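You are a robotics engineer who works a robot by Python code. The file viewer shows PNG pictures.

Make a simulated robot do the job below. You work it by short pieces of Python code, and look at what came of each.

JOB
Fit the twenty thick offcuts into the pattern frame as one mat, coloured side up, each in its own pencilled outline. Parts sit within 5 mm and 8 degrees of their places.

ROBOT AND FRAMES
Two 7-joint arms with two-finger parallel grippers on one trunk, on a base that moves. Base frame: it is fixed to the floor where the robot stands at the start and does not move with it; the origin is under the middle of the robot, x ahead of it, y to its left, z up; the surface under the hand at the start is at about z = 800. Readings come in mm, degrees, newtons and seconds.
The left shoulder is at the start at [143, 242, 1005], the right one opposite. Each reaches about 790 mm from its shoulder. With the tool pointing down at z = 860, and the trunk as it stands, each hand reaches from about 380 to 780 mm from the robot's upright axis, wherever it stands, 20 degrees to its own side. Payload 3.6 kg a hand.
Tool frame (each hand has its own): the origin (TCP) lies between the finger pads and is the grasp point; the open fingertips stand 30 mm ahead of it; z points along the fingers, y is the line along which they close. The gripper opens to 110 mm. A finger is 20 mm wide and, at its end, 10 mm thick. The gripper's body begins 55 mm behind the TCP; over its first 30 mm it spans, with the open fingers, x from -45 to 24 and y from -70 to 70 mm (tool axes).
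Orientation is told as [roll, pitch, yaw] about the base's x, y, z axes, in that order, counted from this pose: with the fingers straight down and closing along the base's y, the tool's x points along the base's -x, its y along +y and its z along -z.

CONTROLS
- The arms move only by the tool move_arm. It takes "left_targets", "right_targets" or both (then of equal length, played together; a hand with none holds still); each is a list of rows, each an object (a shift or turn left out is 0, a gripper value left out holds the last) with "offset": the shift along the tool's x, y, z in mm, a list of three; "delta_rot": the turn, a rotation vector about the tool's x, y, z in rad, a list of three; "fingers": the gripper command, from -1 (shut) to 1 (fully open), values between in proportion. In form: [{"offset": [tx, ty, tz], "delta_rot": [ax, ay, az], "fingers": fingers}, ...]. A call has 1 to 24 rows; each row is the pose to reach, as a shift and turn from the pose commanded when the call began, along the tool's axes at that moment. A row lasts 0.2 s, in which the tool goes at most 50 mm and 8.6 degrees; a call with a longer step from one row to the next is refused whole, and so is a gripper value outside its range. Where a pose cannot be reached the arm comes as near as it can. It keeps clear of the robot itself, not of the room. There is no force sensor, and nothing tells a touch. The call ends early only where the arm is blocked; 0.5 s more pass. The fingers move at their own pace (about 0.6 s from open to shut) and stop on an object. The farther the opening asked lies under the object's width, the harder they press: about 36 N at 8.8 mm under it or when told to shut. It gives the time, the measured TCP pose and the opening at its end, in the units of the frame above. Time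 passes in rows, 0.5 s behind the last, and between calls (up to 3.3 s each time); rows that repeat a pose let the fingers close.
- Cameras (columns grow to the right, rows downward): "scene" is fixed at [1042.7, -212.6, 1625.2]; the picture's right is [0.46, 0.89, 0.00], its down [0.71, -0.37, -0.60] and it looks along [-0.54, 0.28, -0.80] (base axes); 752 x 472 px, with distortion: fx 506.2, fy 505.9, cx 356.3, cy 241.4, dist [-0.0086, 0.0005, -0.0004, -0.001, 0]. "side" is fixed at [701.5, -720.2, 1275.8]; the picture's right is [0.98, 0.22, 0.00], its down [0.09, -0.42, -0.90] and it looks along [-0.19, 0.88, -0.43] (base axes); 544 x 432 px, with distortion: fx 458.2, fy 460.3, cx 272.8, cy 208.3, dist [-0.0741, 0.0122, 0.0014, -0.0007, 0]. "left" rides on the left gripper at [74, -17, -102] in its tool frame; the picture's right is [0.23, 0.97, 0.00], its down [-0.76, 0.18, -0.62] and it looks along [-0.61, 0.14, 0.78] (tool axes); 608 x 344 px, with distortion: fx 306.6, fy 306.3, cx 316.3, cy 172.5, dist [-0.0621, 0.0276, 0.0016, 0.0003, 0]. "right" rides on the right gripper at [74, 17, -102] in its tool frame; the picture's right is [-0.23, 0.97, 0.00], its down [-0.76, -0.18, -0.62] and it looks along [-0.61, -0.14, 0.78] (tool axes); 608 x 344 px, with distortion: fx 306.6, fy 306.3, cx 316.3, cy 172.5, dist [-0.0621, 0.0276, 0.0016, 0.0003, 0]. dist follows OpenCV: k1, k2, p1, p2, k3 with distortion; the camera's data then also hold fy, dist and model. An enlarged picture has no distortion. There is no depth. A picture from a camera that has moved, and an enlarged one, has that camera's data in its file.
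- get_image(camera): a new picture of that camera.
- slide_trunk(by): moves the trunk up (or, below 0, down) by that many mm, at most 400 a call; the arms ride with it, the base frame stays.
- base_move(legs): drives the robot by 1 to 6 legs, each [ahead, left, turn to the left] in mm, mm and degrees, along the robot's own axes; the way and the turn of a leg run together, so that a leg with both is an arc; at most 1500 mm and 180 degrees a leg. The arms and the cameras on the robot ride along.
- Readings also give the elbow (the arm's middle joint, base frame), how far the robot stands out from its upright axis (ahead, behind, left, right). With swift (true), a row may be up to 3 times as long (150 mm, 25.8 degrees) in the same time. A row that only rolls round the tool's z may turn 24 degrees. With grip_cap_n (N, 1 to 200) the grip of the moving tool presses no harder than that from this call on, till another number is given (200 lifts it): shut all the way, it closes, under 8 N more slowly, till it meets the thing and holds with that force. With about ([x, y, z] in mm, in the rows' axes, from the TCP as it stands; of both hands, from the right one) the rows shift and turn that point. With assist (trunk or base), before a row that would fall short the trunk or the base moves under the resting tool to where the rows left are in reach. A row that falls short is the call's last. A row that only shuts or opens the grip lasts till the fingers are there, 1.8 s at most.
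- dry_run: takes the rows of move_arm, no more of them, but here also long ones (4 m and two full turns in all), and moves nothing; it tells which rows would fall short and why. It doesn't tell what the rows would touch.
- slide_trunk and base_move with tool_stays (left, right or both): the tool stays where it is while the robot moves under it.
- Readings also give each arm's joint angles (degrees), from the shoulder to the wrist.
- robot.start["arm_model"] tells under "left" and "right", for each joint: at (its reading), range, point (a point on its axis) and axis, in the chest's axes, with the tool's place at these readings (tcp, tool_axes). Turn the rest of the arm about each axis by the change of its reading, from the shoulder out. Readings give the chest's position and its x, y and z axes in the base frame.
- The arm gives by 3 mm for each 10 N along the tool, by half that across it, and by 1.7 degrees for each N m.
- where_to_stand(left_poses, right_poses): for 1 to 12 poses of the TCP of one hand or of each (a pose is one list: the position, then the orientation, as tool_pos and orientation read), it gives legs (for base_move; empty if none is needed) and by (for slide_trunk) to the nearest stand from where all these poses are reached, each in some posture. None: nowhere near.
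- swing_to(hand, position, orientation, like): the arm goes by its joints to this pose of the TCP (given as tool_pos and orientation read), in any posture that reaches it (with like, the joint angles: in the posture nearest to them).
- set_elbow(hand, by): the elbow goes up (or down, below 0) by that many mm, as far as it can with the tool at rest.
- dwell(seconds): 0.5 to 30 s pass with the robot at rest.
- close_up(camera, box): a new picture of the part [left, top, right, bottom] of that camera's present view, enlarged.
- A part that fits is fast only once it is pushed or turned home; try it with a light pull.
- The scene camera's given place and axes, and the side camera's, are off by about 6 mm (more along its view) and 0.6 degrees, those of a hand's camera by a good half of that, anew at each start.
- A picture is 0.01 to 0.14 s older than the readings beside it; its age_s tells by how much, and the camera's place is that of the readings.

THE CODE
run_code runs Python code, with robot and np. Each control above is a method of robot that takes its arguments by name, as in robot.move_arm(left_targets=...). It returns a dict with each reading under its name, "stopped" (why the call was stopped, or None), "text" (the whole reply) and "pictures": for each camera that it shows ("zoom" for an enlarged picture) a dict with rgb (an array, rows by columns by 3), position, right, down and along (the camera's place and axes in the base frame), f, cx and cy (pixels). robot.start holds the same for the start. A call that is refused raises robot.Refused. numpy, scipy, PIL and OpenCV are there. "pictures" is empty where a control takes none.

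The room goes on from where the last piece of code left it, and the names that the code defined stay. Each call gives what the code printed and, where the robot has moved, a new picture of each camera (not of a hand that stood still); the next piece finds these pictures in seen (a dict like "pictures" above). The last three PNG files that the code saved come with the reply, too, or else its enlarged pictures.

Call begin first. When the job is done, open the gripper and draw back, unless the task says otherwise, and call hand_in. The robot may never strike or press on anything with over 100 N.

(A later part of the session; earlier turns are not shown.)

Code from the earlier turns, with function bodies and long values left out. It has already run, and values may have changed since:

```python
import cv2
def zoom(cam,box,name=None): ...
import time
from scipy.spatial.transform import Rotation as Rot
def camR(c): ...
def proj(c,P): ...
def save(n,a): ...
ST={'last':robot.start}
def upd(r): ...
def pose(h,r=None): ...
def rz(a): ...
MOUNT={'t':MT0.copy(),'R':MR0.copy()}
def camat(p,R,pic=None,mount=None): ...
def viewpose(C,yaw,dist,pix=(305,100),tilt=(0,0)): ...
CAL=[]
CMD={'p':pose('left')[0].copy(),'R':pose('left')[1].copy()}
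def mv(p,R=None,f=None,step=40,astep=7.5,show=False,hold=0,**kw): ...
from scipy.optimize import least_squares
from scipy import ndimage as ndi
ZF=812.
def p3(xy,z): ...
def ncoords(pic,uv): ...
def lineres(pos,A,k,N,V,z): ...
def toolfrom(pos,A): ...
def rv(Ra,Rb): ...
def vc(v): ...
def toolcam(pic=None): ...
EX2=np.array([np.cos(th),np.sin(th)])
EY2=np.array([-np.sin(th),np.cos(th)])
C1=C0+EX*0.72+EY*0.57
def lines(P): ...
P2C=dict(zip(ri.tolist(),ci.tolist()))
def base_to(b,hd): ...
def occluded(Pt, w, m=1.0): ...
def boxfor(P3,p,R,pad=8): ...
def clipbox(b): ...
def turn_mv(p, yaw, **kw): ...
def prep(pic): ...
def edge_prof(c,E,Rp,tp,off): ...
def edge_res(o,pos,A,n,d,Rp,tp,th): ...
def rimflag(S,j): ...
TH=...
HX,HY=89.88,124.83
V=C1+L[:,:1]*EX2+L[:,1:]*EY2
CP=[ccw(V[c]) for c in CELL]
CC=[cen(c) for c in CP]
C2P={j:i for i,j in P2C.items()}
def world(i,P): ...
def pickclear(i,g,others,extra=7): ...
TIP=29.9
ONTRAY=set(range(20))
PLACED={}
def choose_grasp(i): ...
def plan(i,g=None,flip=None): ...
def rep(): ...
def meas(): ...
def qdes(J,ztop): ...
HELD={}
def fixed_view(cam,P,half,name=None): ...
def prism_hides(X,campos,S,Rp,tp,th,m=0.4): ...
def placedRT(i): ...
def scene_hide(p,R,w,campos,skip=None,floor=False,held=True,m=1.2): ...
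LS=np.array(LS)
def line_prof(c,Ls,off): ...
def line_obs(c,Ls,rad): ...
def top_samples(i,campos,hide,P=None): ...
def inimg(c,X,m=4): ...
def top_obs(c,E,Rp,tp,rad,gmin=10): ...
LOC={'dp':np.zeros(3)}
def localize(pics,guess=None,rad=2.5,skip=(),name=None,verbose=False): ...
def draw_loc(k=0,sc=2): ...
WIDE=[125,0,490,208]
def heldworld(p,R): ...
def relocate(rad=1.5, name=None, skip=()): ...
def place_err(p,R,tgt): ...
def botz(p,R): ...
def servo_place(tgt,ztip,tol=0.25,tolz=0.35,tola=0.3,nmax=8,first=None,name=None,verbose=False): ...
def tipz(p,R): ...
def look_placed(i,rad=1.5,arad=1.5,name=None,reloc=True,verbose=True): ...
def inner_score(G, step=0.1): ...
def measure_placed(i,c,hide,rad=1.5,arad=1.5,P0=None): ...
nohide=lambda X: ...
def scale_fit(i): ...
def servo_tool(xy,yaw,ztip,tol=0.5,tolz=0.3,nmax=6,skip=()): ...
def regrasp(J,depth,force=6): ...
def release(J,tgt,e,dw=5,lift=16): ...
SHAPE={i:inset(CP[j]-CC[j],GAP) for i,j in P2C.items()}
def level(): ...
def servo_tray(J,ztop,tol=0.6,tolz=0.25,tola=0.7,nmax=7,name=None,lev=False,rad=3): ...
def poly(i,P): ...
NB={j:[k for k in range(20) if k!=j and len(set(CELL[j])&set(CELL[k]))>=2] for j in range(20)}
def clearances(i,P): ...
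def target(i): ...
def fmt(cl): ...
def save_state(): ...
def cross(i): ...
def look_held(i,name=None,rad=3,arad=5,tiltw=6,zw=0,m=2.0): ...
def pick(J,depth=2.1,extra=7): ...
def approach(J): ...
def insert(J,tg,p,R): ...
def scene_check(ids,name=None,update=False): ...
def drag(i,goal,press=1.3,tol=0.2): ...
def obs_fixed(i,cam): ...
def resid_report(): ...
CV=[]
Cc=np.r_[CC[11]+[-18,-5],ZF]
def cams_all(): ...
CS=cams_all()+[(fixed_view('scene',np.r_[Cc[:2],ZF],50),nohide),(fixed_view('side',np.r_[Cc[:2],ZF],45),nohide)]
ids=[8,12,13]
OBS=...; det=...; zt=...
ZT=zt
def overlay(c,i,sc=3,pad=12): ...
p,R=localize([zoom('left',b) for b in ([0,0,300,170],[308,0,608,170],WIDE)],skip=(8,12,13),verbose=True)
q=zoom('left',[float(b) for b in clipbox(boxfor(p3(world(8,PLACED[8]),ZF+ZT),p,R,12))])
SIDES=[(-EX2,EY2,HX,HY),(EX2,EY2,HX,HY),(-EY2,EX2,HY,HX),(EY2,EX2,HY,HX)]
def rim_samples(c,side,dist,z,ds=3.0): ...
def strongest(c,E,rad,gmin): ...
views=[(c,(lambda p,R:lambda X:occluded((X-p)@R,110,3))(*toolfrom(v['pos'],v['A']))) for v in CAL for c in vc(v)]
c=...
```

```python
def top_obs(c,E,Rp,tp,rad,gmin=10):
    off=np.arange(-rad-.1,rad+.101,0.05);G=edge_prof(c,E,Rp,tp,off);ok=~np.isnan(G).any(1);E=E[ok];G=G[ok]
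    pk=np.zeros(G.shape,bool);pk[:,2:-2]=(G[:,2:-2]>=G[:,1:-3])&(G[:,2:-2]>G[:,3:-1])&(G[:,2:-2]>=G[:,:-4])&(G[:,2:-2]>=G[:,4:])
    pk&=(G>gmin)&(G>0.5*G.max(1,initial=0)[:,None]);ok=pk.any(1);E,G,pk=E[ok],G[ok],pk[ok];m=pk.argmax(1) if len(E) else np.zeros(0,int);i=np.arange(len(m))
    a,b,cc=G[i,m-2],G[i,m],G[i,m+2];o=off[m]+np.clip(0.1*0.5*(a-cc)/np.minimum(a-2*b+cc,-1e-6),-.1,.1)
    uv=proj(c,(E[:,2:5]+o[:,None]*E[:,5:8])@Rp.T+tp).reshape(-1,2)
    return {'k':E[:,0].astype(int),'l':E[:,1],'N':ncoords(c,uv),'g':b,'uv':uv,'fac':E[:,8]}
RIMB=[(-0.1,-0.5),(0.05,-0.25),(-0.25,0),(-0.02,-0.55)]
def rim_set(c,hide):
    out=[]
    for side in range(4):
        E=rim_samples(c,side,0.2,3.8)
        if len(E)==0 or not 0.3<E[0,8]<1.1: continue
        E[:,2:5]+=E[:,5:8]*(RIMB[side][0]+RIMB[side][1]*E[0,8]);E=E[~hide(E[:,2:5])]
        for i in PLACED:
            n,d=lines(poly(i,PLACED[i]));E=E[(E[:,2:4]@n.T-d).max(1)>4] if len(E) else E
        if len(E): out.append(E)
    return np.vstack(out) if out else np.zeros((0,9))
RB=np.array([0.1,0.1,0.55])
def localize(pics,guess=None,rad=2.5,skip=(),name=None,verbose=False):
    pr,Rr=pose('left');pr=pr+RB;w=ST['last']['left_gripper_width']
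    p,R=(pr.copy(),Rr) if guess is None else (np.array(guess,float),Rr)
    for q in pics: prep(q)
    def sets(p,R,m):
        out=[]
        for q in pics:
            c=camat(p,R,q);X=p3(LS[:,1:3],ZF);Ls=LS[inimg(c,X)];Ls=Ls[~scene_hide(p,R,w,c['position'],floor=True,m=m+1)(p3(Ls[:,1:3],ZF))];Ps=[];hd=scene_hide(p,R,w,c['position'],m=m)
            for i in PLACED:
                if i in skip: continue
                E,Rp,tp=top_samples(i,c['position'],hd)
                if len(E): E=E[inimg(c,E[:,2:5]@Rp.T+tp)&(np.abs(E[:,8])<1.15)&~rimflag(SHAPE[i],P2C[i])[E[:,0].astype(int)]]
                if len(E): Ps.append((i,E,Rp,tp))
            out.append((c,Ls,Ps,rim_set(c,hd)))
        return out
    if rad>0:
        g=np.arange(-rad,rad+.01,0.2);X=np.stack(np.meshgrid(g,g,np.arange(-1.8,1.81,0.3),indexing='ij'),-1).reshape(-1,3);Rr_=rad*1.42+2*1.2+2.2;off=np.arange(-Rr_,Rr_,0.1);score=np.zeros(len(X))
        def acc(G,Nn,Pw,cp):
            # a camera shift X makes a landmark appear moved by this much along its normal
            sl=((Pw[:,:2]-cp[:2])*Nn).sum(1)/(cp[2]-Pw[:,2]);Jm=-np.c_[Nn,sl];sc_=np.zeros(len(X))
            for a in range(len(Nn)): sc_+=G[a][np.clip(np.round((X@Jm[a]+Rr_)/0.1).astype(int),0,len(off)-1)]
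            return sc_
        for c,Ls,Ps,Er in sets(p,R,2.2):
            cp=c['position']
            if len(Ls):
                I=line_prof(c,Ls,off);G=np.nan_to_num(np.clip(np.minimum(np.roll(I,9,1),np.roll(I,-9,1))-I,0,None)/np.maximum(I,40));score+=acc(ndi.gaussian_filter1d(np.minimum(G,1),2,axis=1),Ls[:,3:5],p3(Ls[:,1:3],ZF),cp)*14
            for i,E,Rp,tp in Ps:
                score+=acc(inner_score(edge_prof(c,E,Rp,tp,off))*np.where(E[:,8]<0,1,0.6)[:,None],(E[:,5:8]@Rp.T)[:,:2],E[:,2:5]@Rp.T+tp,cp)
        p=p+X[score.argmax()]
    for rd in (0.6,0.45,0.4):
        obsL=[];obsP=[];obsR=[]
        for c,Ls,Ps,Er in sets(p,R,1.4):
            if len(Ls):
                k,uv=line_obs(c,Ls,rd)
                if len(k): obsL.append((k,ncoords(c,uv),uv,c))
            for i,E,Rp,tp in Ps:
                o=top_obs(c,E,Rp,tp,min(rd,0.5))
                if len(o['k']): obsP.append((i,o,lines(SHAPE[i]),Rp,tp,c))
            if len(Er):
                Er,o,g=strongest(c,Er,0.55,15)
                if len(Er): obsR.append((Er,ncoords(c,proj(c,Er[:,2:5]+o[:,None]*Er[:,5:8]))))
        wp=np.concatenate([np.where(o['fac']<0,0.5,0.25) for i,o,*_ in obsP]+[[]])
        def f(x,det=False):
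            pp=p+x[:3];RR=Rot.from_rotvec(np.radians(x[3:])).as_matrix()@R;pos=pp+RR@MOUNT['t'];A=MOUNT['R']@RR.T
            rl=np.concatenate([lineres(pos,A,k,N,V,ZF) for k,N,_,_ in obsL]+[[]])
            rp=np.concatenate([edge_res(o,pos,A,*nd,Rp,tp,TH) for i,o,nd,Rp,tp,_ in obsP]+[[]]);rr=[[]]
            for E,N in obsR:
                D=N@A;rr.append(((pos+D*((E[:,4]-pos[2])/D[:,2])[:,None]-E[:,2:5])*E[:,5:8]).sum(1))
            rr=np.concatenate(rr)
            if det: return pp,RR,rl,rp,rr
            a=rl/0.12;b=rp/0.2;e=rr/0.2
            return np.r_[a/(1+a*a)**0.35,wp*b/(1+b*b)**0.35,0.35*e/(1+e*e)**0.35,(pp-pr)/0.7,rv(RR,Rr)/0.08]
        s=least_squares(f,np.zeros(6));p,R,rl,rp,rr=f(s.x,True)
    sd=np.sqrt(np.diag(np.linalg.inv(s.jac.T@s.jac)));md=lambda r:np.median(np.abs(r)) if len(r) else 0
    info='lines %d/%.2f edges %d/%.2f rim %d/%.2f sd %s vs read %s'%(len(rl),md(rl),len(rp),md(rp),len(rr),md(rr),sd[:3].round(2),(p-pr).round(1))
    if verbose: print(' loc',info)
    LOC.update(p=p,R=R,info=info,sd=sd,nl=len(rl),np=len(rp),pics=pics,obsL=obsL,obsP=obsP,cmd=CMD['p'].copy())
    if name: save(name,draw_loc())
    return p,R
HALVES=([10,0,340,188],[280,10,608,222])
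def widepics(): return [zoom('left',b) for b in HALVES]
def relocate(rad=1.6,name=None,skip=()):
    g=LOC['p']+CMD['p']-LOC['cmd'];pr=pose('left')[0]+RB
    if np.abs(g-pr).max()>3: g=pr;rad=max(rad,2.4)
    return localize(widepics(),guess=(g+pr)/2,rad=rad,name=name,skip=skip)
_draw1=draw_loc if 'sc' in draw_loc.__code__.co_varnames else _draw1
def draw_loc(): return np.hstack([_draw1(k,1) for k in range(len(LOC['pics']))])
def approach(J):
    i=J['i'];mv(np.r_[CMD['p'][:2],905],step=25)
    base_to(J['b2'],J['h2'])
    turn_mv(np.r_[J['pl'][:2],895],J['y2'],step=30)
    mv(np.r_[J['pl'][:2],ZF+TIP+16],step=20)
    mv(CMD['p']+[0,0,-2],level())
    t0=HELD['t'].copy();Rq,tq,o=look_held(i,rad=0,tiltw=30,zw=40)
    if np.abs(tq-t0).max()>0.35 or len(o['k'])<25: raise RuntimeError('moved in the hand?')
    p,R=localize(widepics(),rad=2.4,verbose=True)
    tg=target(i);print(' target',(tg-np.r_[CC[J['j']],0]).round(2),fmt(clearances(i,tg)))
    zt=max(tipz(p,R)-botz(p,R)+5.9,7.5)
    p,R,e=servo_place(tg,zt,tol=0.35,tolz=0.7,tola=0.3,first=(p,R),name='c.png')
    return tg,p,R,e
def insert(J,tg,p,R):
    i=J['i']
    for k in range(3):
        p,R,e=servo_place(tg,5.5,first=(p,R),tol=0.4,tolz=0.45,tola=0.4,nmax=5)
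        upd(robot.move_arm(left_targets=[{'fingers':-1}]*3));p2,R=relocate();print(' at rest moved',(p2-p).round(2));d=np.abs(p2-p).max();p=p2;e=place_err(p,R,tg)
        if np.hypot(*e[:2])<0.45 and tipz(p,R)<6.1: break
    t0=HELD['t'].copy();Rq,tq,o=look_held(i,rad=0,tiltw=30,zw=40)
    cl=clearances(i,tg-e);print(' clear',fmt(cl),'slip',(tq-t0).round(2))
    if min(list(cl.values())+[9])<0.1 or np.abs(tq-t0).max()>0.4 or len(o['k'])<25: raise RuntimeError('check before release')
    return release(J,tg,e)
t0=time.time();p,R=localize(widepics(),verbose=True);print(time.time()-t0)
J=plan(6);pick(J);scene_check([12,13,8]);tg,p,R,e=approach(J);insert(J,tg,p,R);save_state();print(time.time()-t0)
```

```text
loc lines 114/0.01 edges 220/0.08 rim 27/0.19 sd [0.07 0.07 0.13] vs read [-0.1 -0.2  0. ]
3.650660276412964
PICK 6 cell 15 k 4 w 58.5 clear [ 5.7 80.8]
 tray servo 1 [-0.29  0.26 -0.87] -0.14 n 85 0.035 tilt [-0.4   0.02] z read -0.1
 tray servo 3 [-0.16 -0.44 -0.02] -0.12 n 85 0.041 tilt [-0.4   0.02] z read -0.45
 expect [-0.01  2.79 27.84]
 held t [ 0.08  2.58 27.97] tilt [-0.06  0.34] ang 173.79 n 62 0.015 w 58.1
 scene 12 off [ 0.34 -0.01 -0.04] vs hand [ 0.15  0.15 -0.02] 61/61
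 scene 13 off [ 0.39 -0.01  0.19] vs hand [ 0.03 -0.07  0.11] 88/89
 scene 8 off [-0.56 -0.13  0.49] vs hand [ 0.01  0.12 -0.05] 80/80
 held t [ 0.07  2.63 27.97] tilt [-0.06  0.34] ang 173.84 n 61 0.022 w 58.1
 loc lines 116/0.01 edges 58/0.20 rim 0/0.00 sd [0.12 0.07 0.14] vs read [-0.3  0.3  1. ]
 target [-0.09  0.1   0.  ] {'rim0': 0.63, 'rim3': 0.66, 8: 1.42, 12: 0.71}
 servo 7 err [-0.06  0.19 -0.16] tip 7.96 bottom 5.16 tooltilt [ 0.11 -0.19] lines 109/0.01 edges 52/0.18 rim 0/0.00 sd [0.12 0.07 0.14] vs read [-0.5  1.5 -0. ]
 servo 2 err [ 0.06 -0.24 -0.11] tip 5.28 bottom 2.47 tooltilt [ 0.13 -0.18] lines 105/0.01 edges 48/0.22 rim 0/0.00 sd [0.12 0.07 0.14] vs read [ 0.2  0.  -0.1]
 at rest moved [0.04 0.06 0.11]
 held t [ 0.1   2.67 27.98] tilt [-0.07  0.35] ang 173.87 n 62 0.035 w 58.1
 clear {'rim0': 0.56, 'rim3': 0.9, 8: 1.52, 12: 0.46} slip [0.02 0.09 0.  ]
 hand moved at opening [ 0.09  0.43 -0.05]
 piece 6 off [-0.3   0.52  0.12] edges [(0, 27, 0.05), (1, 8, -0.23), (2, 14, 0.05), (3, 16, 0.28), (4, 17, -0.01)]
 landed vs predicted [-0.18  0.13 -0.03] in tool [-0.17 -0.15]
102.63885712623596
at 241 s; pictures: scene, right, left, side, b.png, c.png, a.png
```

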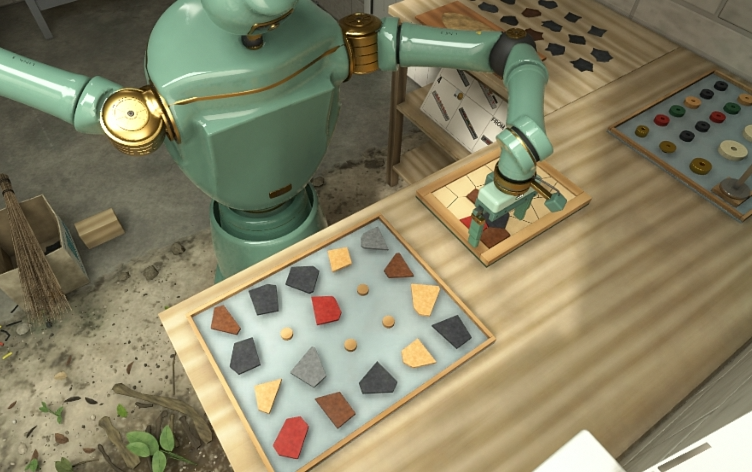

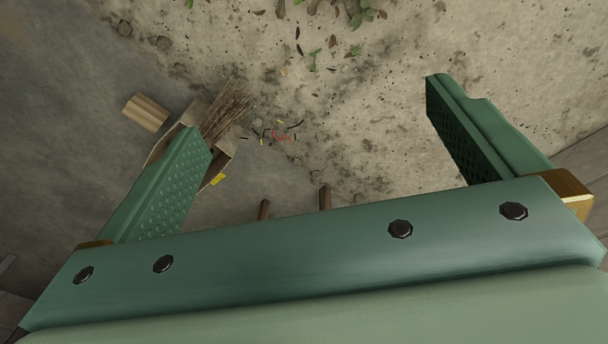

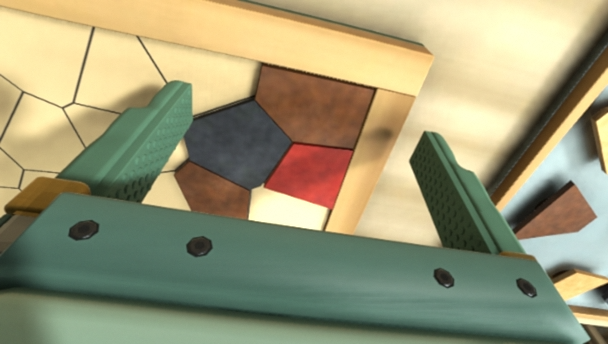

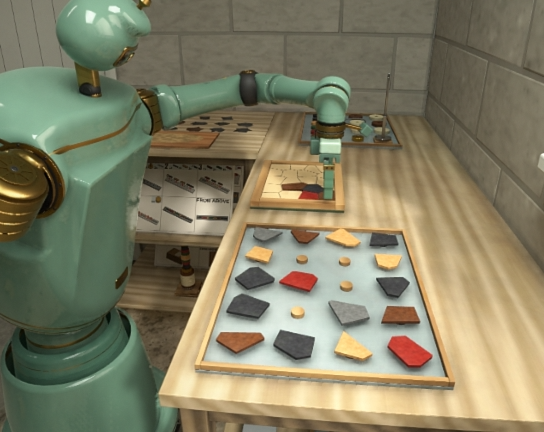

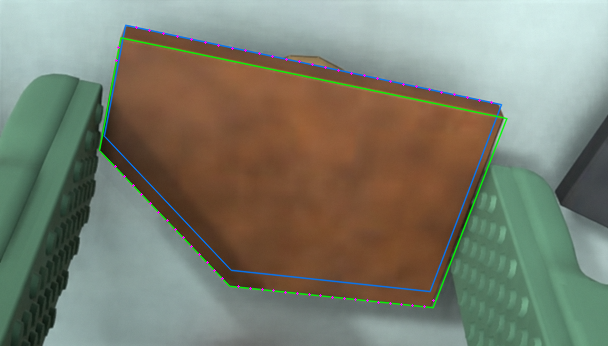

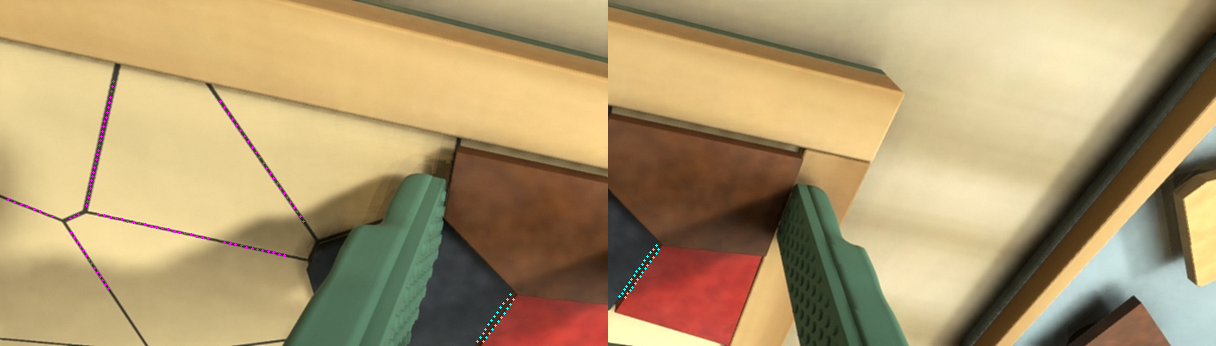

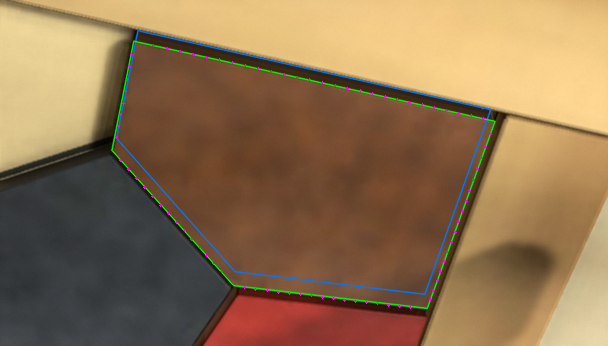

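```python
def scene_update(ids):
    for i in ids:
        c=fixed_view('scene',np.r_[PLACED[i][:2],ZF+ZT],40)
        try: P2,o=measure_placed(i,c,nohide,1.4,1.2)
        except Exception as ex: print(' scene',i,'no fit');continue
        good=(np.abs(o['res'])<0.2).sum()/max(o['tot'],1);d=P2-PLACED[i];flag=''
        if good>0.65 and np.abs(d).max()<0.6: PLACED[i]=PLACED[i]+d*0.6
        elif good>0.8: PLACED[i]=P2;flag='MOVED'
        else: flag='UNSURE'
        print(' scene',i,'off',(PLACED[i]-np.r_[CC[P2C[i]],0]).round(2),'diff',d.round(2),'%.2f'%good,flag)
LAST=[6]
def do(i,g=None,flip=None,extra=7,depth=2.1):
    global J,tg
    J=plan(i,g,flip);pick(J,depth,extra)
    l=LAST[-1];scene_update([l]+[C2P[j] for j in NB[P2C[l]] if C2P[j] in PLACED])
    tg,p,R,e=approach(J);insert(J,tg,p,R);LAST.append(i);save_state()
do(2)
```

```text
PICK 2 cell 5 k 0 w 56.8 clear [19.1 10.5]
 tray servo 2 [ 0.29 -0.22 -0.26] 0.1 n 94 0.042 tilt [-0.01 -0.14] z read -0.48
 tray servo 1 [-0.34  0.37  0.11] 0.17 n 91 0.046 tilt [-0.01 -0.14] z read -1.11
 expect [ 2.07 -2.66 27.7 ]
 held t [ 1.79 -3.3  27.7 ] tilt [ 0.16 -0.09] ang -84.83 n 73 0.031 w 56.4
 scene 6 off [-0.3   0.67  0.13] diff [0.   0.26 0.02] 1.00 
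 scene 8 off [-0.56 -0.17  0.51] diff [ 0.    0.12 -0.05] 1.00 
 scene 12 off [ 0.18 -0.01 -0.02] diff [-0.01  0.26  0.01] 1.00 
 held t [ 1.76 -3.31 27.7 ] tilt [ 0.17 -0.09] ang -84.84 n 71 0.053 w 56.4
 loc lines 13/0.03 edges 62/0.08 rim 22/0.06 sd [0.1  0.13 0.14] vs read [0.2 0.9 0.1]
 target [-0.28  0.12  0.07] {'rim3': 0.68, 13: 0.95, 8: 0.66, 12: 1.35}
 servo 2 err [-0.05 -0.28  0.23] tip 8.98 bottom 6.27 tooltilt [-0.02  0.19] lines 10/0.06 edges 57/0.06 rim 20/0.05 sd [0.11 0.13 0.15] vs read [ 0.2 -0.3 -0.7]
 servo 2 err [0.17 0.27 0.22] tip 5.7 bottom 2.99 tooltilt [-0.02  0.21] lines 4/0.03 edges 52/0.06 rim 18/0.05 sd [0.11 0.15 0.16] vs read [ 0.3 -1.  -0.2]
 at rest moved [-0.01 -0.04  0.1 ]
 held t [ 1.87 -2.89 27.69] tilt [ 0.17 -0.09] ang -84.85 n 67 0.058 w 56.4
 clear {'rim3': 0.36, 13: 1.15, 8: 0.72, 12: 1.69} slip [ 0.08  0.41 -0.01]
Traceback (most recent call last):
  File "code50", line 18, in <module>
    do(2)
    ~~^^^
  File "code50", line 17, in do
    tg,p,R,e=approach(J);insert(J,tg,p,R);LAST.append(i);save_state()
                         ~~~~~~^^^^^^^^^^
  File "code49", line 109, in insert
    if min(list(cl.values())+[9])<0.1 or np.abs(tq-t0).max()>0.4 or len(o['k'])<25: raise RuntimeError('check before release')
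                                                                                    ^^^^^^^^^^^^^^^^^^^^^^^^^^^^^^^^^^^^^^^^^^
RuntimeError: check before release
at 262 s; pictures: scene, right, left, side, b.png, c.png
```

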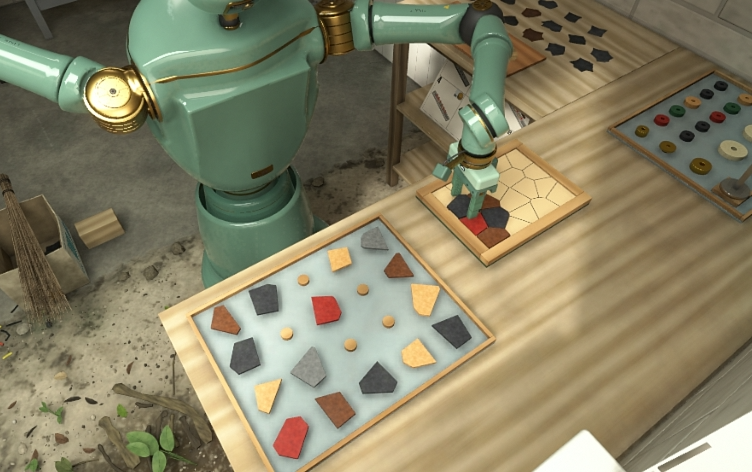

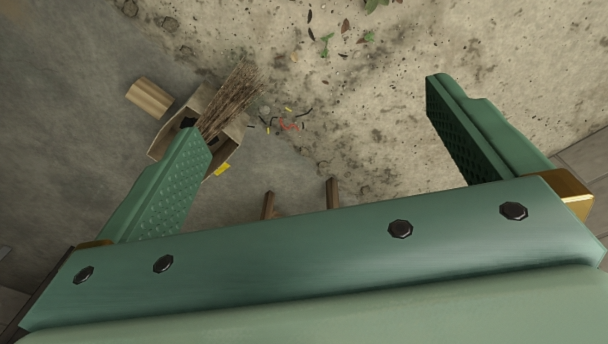

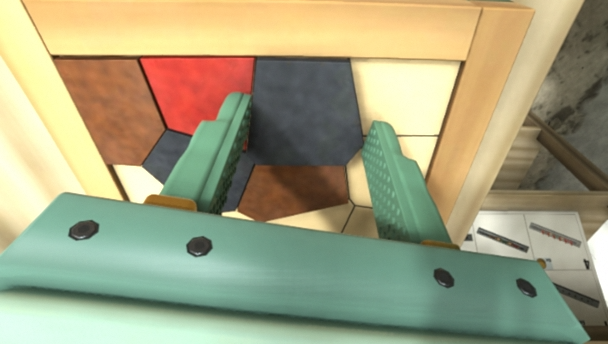

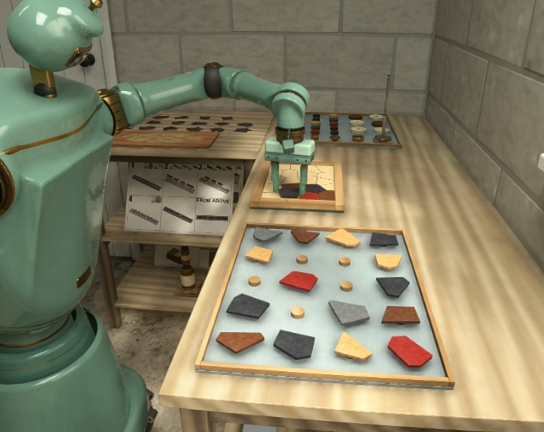

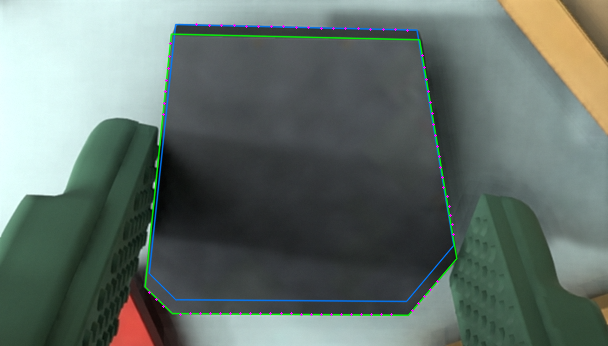

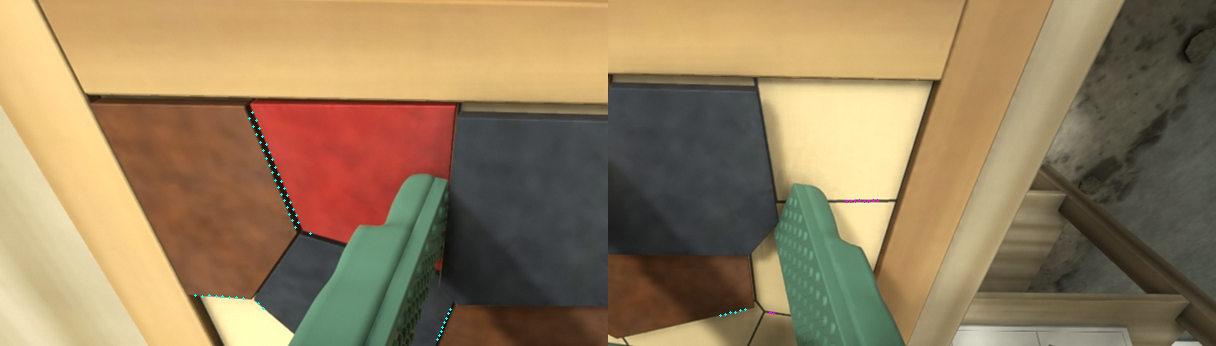

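```python
def show_held(name):
    i=HELD['i'];Rq,tq=HELD['R'],HELD['t']
    q=zoom('left',[float(b) for b in clipbox(boxfor(p3(SHAPE[i],0)@Rq.T+tq,np.zeros(3),np.eye(3),12))]);c=toolcam(q);sc=2
    img=cv2.resize(q['rgb'],None,fx=sc,fy=sc,interpolation=cv2.INTER_CUBIC);S=SHAPE[i]
    for a,b in zip(S,np.roll(S,-1,0)):
        for t in np.linspace(0,1,9):
            v=(proj(c,np.r_[a+(b-a)*t,0]@Rq.T+tq)+0.5)*sc-0.5;cv2.circle(img,tuple(np.round(v).astype(int).tolist()),1,(0,255,0),-1)
    save(name,img)
show_held('a.png');fixed_view('scene',np.r_[CC[5],ZF],35,'b.png')
```

```text
at 262 s; pictures: a.png, b.png
```

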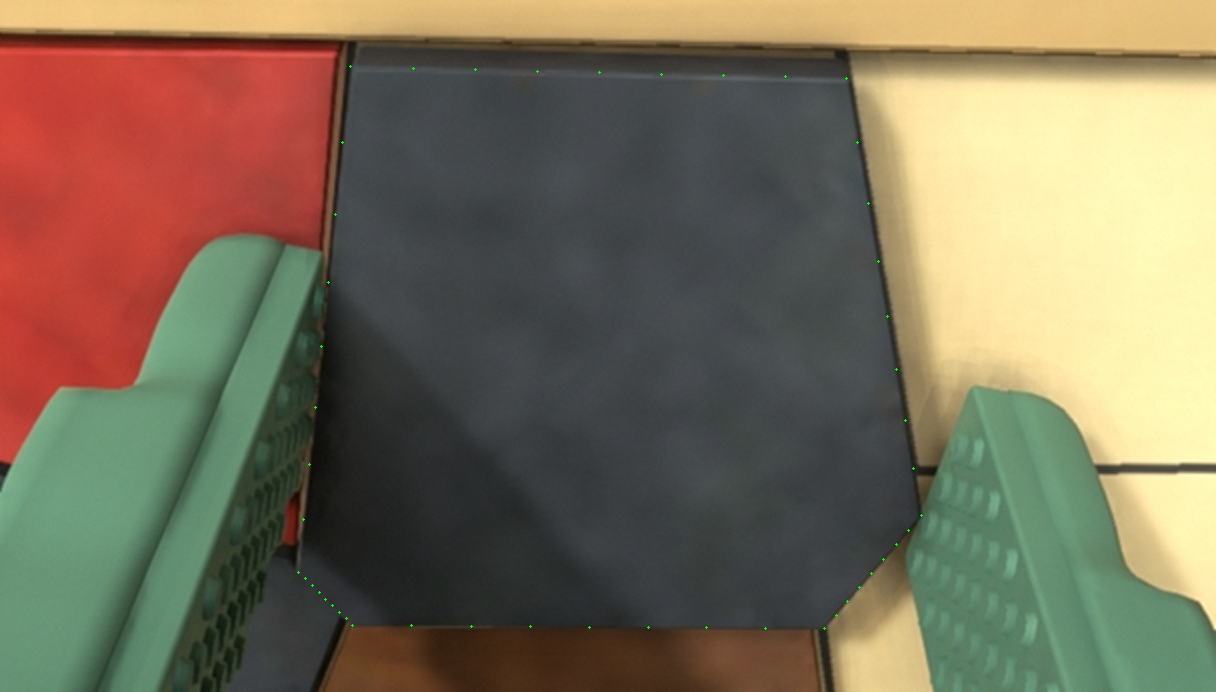

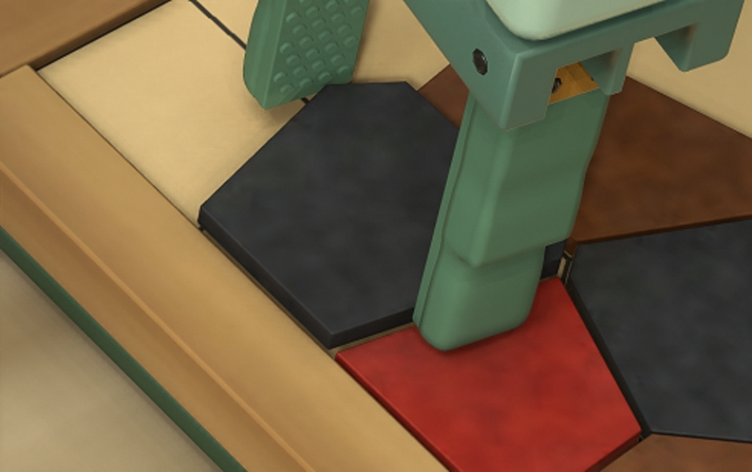

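```python
def insert(J,tg,p,R):
    i=J['i']
    for k in range(3):
        p,R,e=servo_place(tg,5.5,first=(p,R),tol=0.4,tolz=0.45,tola=0.4,nmax=5)
        upd(robot.move_arm(left_targets=[{'fingers':-1}]*3));p2,R=relocate();print(' at rest moved',(p2-p).round(2));p=p2;e=place_err(p,R,tg)
        if np.hypot(*e[:2])<0.45 and tipz(p,R)<6.1: break
    t0=HELD['t'].copy();Rq,tq,o=look_held(i,rad=0,tiltw=30,zw=40)
    cl=clearances(i,tg-e);print(' clear',fmt(cl),'slip',(tq-t0).round(2))
    if min(list(cl.values())+[9])<0.1 or abs(tq[0]-t0[0])>0.4 or abs(tq[1]-t0[1])>0.7 or len(o['k'])<25:
        show_held('a.png');raise RuntimeError('check before release')
    return release(J,tg,e)
release(J,tg,place_err(LOC['p'],LOC['R'],tg));LAST.append(2)
do(3)
```

```text
hand moved at opening [ 0.14  0.37 -0.15]
 piece 2 off [-0.48 -0.45 -0.06] edges [(0, 23, 0.01), (1, 2, -0.03), (2, 22, -0.05), (3, 6, -0.11), (4, 10, 0.43), (5, 18, -0.08)]
 landed vs predicted [-0.02 -0.27  0.09] in tool [ 0.27 -0.01]
PICK 3 cell 0 k 3 w 40.2 clear [24.4 32.8]
 tray servo 2 [-0.03 -0.23  0.13] -0.11 n 81 0.026 tilt [ 0.19 -0.05] z read -0.13
 tray servo 1 [ 0.13 -0.02 -0.18] -0.17 n 81 0.024 tilt [ 0.19 -0.05] z read 0.16
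 expect [-13.82   1.29  27.93]
 held t [-13.69   1.11  27.83] tilt [0.24 0.01] ang 173.98 n 46 0.037 w 39.8
 scene 2 off [-0.31 -0.44 -0.14] diff [ 0.29  0.03 -0.13] 0.89 
 scene 13 off [0.37 0.02 0.13] diff [ 0.02 -0.06  0.11] 0.99 
 scene 8 off [-0.58 -0.14  0.51] diff [-0.04  0.06 -0.  ] 1.00 
 scene 12 off [ 0.18  0.05 -0.01] diff [-0.    0.11  0.  ] 1.00 
 held t [-13.61   1.24  27.84] tilt [0.23 0.01] ang 173.84 n 46 0.033 w 39.8
 loc lines 96/0.01 edges 87/0.11 rim 31/0.05 sd [0.12 0.05 0.2 ] vs read [ 0.3  0.2 -0.2]
 target [-0.01  0.14  0.  ] {'rim2': 0.56, 'rim3': 0.69, 2: 0.56}
 servo 4 err [-0.27  0.05 -0.29] tip 8.39 bottom 5.58 tooltilt [-0.23  0.  ] lines 89/0.02 edges 48/0.10 rim 29/0.05 sd [0.12 0.05 0.2 ] vs read [ 0.7 -0.2  0.9]
 servo 3 err [0.1  0.05 0.22] tip 5.21 bottom 2.39 tooltilt [-0.25  0.  ] lines 88/0.01 edges 48/0.10 rim 29/0.05 sd [0.12 0.05 0.2 ] vs read [ 0.8 -0.3  0.6]
 at rest moved [-0.18  0.14 -0.09]
 held t [-13.61   1.17  27.84] tilt [0.24 0.01] ang 174.28 n 46 0.057 w 39.8
 clear {'rim2': 0.22, 'rim3': 0.7, 2: 0.82} slip [0.08 0.06 0.  ]
 hand moved at opening [0.55 0.01 0.39]
 piece 3 off [ 0.4   0.46 -0.28] edges [(0, 19, -0.01), (1, 18, -0.02), (2, 18, -0.01), (3, 23, -0.01)]
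 landed vs predicted [ 0.69  0.23 -0.06] in tool [ 0.71 -0.16]
at 287 s; pictures: scene, right, left, side, b.png, c.png, a.png
```

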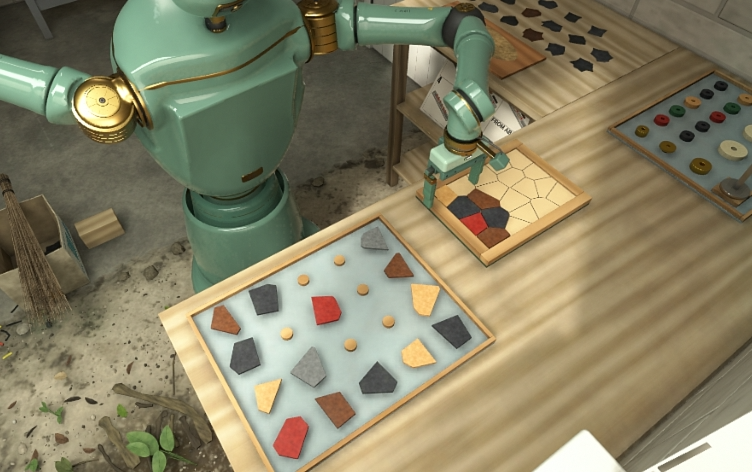

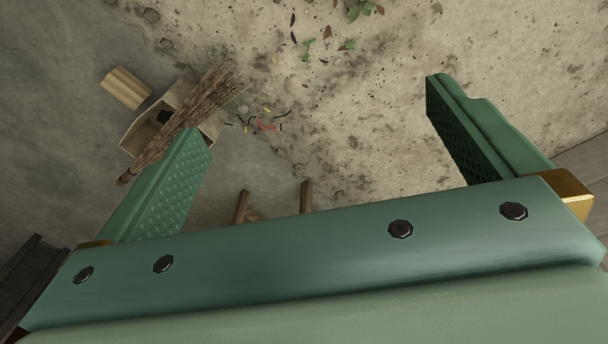

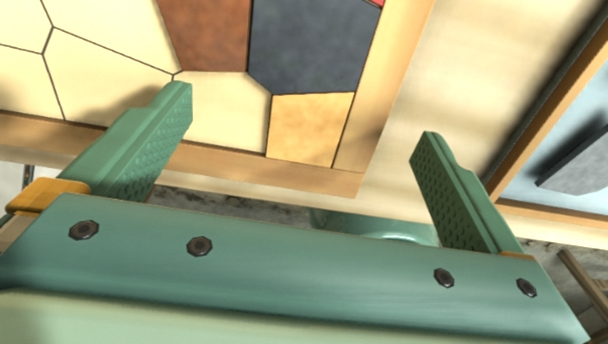

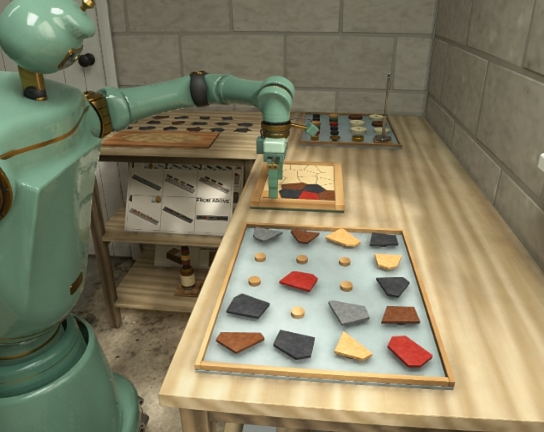

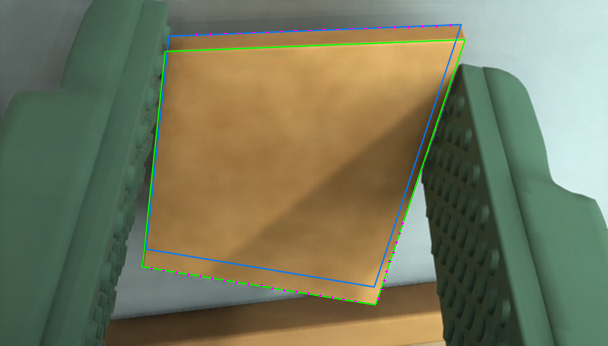

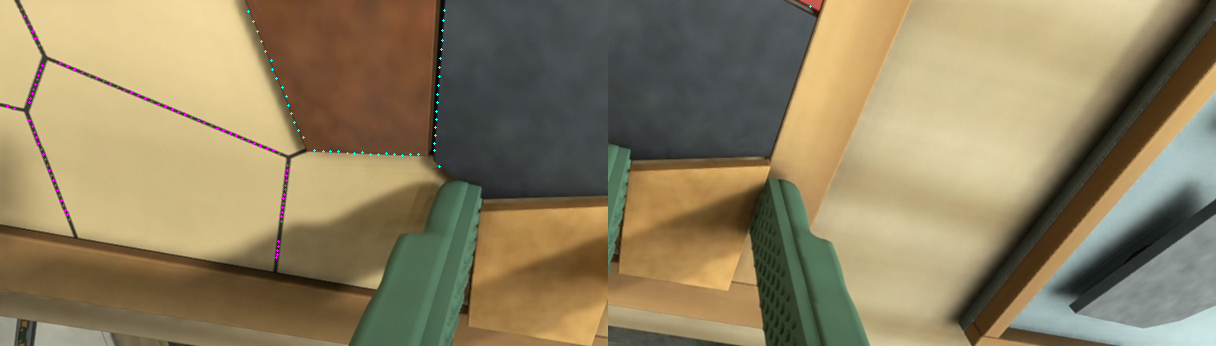

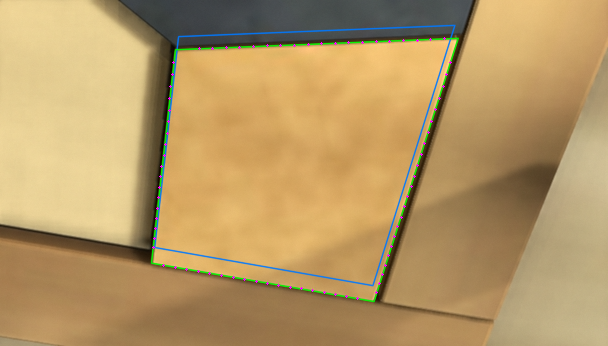

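```python
do(7);do(10)
```

```text
PICK 7 cell 1 k 4 w 47.4 clear [ 47.4 108.8]
 tray servo 1 [-0.02  0.69 -0.68] 0.11 n 86 0.029 tilt [-0.15 -0.17] z read -0.62
 tray servo 3 [ 0.04 -0.15  0.11] 0.1 n 86 0.029 tilt [-0.19  0.05] z read -0.33
 expect [-9.37  2.81 27.72]
 held t [-9.02  2.34 27.62] tilt [-0.09  0.04] ang -96.03 n 64 0.018 w 47.2
 scene 3 off [ 0.44  0.41 -0.3 ] diff [ 0.06 -0.09 -0.03] 1.00 
 scene 2 off [-0.35 -0.4  -0.06] diff [-0.07  0.07  0.13] 0.73 
 held t [-9.04  2.35 27.61] tilt [-0.08  0.04] ang -96.0 n 64 0.03 w 47.2
 loc lines 52/0.01 edges 251/0.07 rim 6/0.19 sd [0.07 0.07 0.12] vs read [-0.2 -0.2  0.7]
 target [0.09 0.2  0.  ] {'rim2': 0.66, 3: 0.83, 2: 0.95, 13: 1.29}
 servo 4 err [ 0.24  0.02 -0.12] tip 8.93 bottom 6.52 tooltilt [-0.15  0.13] lines 42/0.01 edges 256/0.07 rim 0/0.00 sd [0.07 0.07 0.12] vs read [ 0.8 -0.4 -0.6]
 servo 5 err [ 0.08 -0.09 -0.09] tip 5.23 bottom 2.8 tooltilt [-0.1   0.24] lines 35/0.02 edges 211/0.08 rim 0/0.00 sd [0.07 0.11 0.12] vs read [ 0.9  0.4 -0.4]
 at rest moved [0.01 0.05 0.07]
 held t [-9.07  2.29 27.62] tilt [-0.09  0.04] ang -95.9 n 45 0.028 w 47.2
 clear {'rim2': 0.48, 3: 0.87, 2: 1.05, 13: 1.4} slip [-0.05 -0.05  0.  ]
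 hand moved at opening [-0.35 -0.02 -0.19]
 piece 7 off [ 0.28 -0.64  0.04] edges [(1, 14, -0.11), (2, 2, -0.18), (3, 18, -0.0), (4, 27, -0.04), (5, 18, -0.22)]
 landed vs predicted [ 0.3  -0.93 -0.11] in tool [ 0.95 -0.2 ]
PICK 10 cell 16 k 1 w 51.0 clear [ 9.  21.3]
 tray servo 1 [ 0.52 -0.01 -0.69] -0.24 n 78 0.033 tilt [-0.27  0.16] z read 0.57
 tray servo 2 [-0.12 -0.1  -0.25] -0.23 n 78 0.042 tilt [-0.27  0.16] z read 0.21
 expect [-0.55 -5.61 28.08]
 held t [-0.19 -5.54 27.97] tilt [ 0.21 -0.18] ang 142.98 n 61 0.036 w 50.8
 scene 7 off [ 0.27 -0.71  0.02] diff [-0.01 -0.12 -0.03] 0.87 
 scene 3 off [ 0.42  0.42 -0.26] diff [-0.04  0.03  0.06] 1.00 
 scene 2 off [-0.54 -0.44 -0.05] diff [-0.32 -0.07  0.02] 0.97 
 scene 13 off [0.38 0.01 0.16] diff [ 0.01 -0.02  0.05] 0.98 
 held t [-0.24 -5.44 27.96] tilt [ 0.22 -0.18] ang 143.06 n 61 0.064 w 50.8
 loc lines 189/0.01 edges 36/0.13 rim 0/0.00 sd [0.05 0.05 0.12] vs read [-1.1  0.8  0.5]
 target [-0.16  0.27  0.  ] {'rim0': 0.68, 12: 0.96, 6: 0.66}
 servo 8 err [-0.88 -0.42  0.28] tip 7.9 bottom 5.11 tooltilt [-0.03  0.17] lines 171/0.01 edges 12/0.22 rim 0/0.00 sd [0.06 0.05 0.13] vs read [-0.7  0.7  0.4]
 servo 2 err [0.02 0.35 0.3 ] tip 5.41 bottom 2.65 tooltilt [-0.07  0.19] lines 166/0.01 edges 6/0.31 rim 0/0.00 sd [0.06 0.05 0.14] vs read [-0.2 -1.1 -0.6]
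 at rest moved [-0.02  0.03 -0.02]
 held t [-0.2  -5.5  27.96] tilt [ 0.22 -0.18] ang 143.02 n 60 0.061 w 50.8
 clear {'rim0': 0.59, 12: 0.65, 6: 0.27} slip [-0.01  0.04 -0.01]
 hand moved at opening [-0.41  0.49  0.46]
 piece 10 off [-0.46  0.47 -0.12] edges [(0, 28, 0.05), (1, 21, 0.03), (2, 19, 0.29), (3, 8, 0.01)]
 landed vs predicted [-0.27  0.51  0.17] in tool [ 0.09 -0.57]
at 348 s; pictures: scene, right, left, side, b.png, c.png, a.png
```

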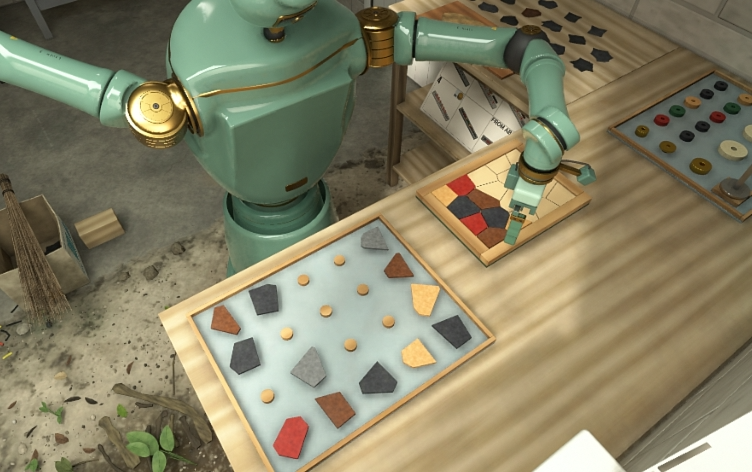

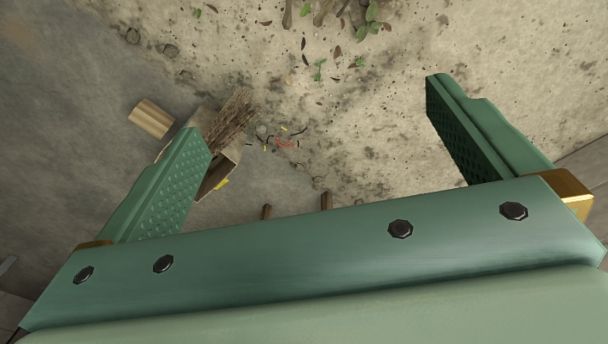

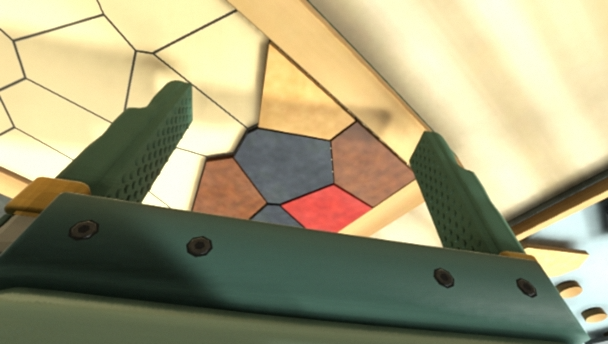

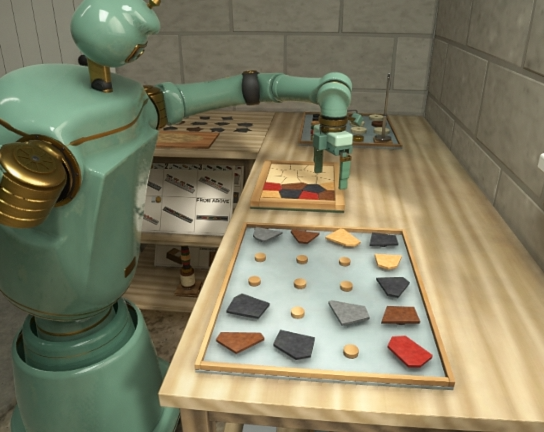

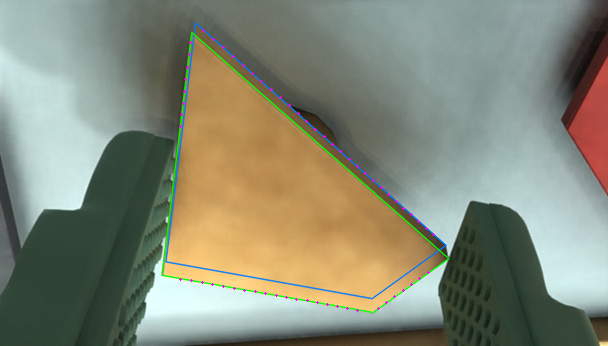

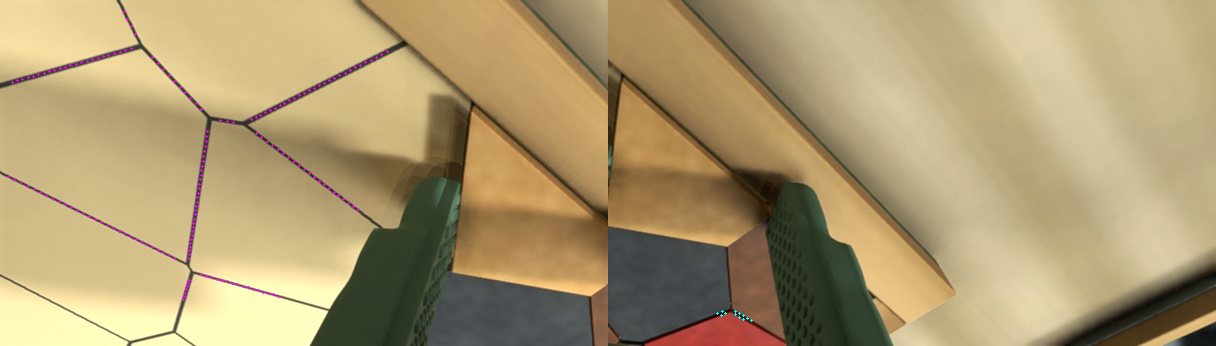

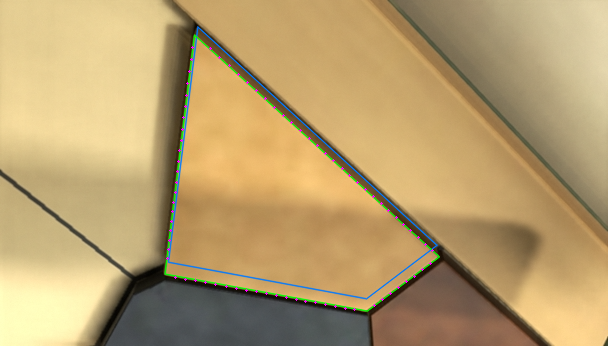

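```python
def approach(J):
    i=J['i'];mv(np.r_[CMD['p'][:2],905],step=25)
    base_to(J['b2'],J['h2'])
    turn_mv(np.r_[J['pl'][:2],895],J['y2'],step=30)
    mv(np.r_[J['pl'][:2],ZF+TIP+16],step=20)
    mv(CMD['p']+[0,0,-2],level())
    t0=HELD['t'].copy();Rq,tq,o=look_held(i,rad=0,tiltw=30,zw=40)
    if np.abs(tq-t0).max()>0.35 or len(o['k'])<25: show_held('a.png');raise RuntimeError('moved in the hand?')
    p,R=localize(widepics(),rad=2.4,verbose=True)
    tg=target(i);print(' target',(tg-np.r_[CC[J['j']],0]).round(2),fmt(clearances(i,tg)))
    return hover(J,tg,p,R)
def hover(J,tg,p,R):
    zt=max(tipz(p,R)-botz(p,R)+5.9,7.5)
    for k in range(3):
        p,R,e=servo_place(tg,zt,tol=0.35,tolz=0.75,tola=0.35,first=(p,R),name='c.png')
        if np.hypot(*e[:2])<0.42 and abs(e[2])<0.5: break
    else: raise RuntimeError('hover not settled')
    return tg,p,R,e
for i in (11,1): g=choose_grasp(i);print(i,g['k'],g['s'],g['xv'],np.round(pickclear(i,g,ONTRAY),1))
do(11);do(1)
```

```text
11 4 1.5 4.987654148360129 [13.3 81.7]
1 3 16.0 19.540535092542253 [31.5  9. ]
PICK 11 cell 7 k 4 w 52.5 clear [13.3 81.7]
 tray servo 1 [-0.24 -0.35  0.07] 0.3 n 74 0.042 tilt [-0.13  0.04] z read 0.75
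 tray servo 1 [-0.44  0.13  0.1 ] 0.33 n 76 0.041 tilt [-0.13  0.04] z read -0.22
 expect [ 0.76  4.7  27.71]
 held t [ 2.22  4.1  27.79] tilt [-0.12  0.13] ang 155.2 n 62 0.053 w 51.7
 scene 10 off [-0.37  0.47 -0.11] diff [0.15 0.   0.01] 0.95 
 scene 12 off [ 0.18  0.09 -0.01] diff [-0.    0.05  0.  ] 1.00 
 scene 6 off [-0.24  0.73  0.13] diff [0.11 0.1  0.  ] 0.91 
 held t [ 2.06  4.15 27.78] tilt [-0.11  0.13] ang 155.43 n 67 0.062 w 51.7
 loc lines 154/0.01 edges 167/0.14 rim 36/0.10 sd [0.05 0.05 0.07] vs read [ 0.7  0.1 -0.1]
 target [0.   0.06 0.08] {7: 1.41, 13: 1.26}
 servo 1 err [0.12 0.32 0.03] tip 8.44 bottom 5.76 tooltilt [-0.15 -0.07] lines 129/0.01 edges 163/0.15 rim 24/0.11 sd [0.05 0.04 0.06] vs read [ 0.6  0.3 -0.6]
 servo 4 err [ 0.11 -0.02  0.01] tip 5.6 bottom 2.93 tooltilt [-0.14 -0.08] lines 129/0.01 edges 157/0.13 rim 22/0.10 sd [0.05 0.04 0.06] vs read [-0.6 -0.2 -1. ]
 at rest moved [ 0.05 -0.11  0.  ]
 held t [ 2.14  3.82 27.78] tilt [-0.12  0.12] ang 155.56 n 55 0.028 w 51.7
 clear {7: 1.31, 13: 1.22} slip [-0.08 -0.28 -0.  ]
 hand moved at opening [0.24 0.39 0.11]
 piece 11 off [0.13 0.28 0.22] edges [(0, 22, 0.01), (2, 26, -0.0), (3, 2, 0.13), (4, 27, -0.01)]
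 landed vs predicted [0.19 0.29 0.16] in tool [ 0.29 -0.18]
PICK 1 cell 2 k 3 w 50.7 clear [31.5  9. ]
 tray servo 1 [-0.75  0.26  0.05] -0.05 n 76 0.045 tilt [0.21 0.09] z read -0.51
 tray servo 3 [-0.28 -0.   -0.05] 0.01 n 75 0.042 tilt [0.21 0.09] z read 0.58
 expect [15.27  2.8  27.9 ]
 held t [15.29  2.42 27.82] tilt [ 0.25 -0.05] ang -95.93 n 60 0.018 w 50.2
 scene 11 off [0.25 0.23 0.18] diff [ 0.2  -0.09 -0.06] 0.99 
 scene 7 off [ 0.27 -0.75  0.02] diff [-0.01 -0.05 -0.01] 0.89 
 scene 13 off [ 0.41 -0.03  0.19] diff [ 0.04 -0.07  0.04] 0.98 
 held t [15.31  2.47 27.82] tilt [ 0.25 -0.06] ang -95.94 n 72 0.05 w 50.2
 loc lines 185/0.02 edges 56/0.08 rim 8/0.10 sd [0.06 0.06 0.08] vs read [ 0.4 -1.2 -0.4]
 target [0.15 0.04 0.  ] {'rim2': 0.7, 7: 1.87, 11: 1.1}
 servo 4 err [ 0.07  0.01 -0.2 ] tip 8.97 bottom 6.11 tooltilt [-0.13  0.08] lines 155/0.02 edges 93/0.10 rim 1/0.05 sd [0.05 0.06 0.1 ] vs read [ 0.5 -0.8 -0.1]
 servo 3 err [ 0.04  0.23 -0.21] tip 5.34 bottom 2.49 tooltilt [-0.16  0.08] lines 136/0.02 edges 62/0.13 rim 11/0.05 sd [0.06 0.07 0.1 ] vs read [ 0.4  0.  -0.9]
 at rest moved [ 0.06 -0.06  0.1 ]
 held t [15.4   2.31 27.82] tilt [ 0.25 -0.05] ang -96.72 n 67 0.089 w 50.2
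 clear {'rim2': 0.59, 7: 1.53, 11: 1.12} slip [ 0.11 -0.11 -0.01]
 hand moved at opening [0.14 0.19 0.42]
 piece 1 off [ 0.73 -0.24  0.19] edges [(1, 7, -0.27), (2, 17, 0.03), (3, 25, -0.02)]
 landed vs predicted [ 0.56  0.01 -0.01] in tool [ 0.05 -0.56]
at 400 s; pictures: scene, right, left, side, b.png, c.png, a.png
```

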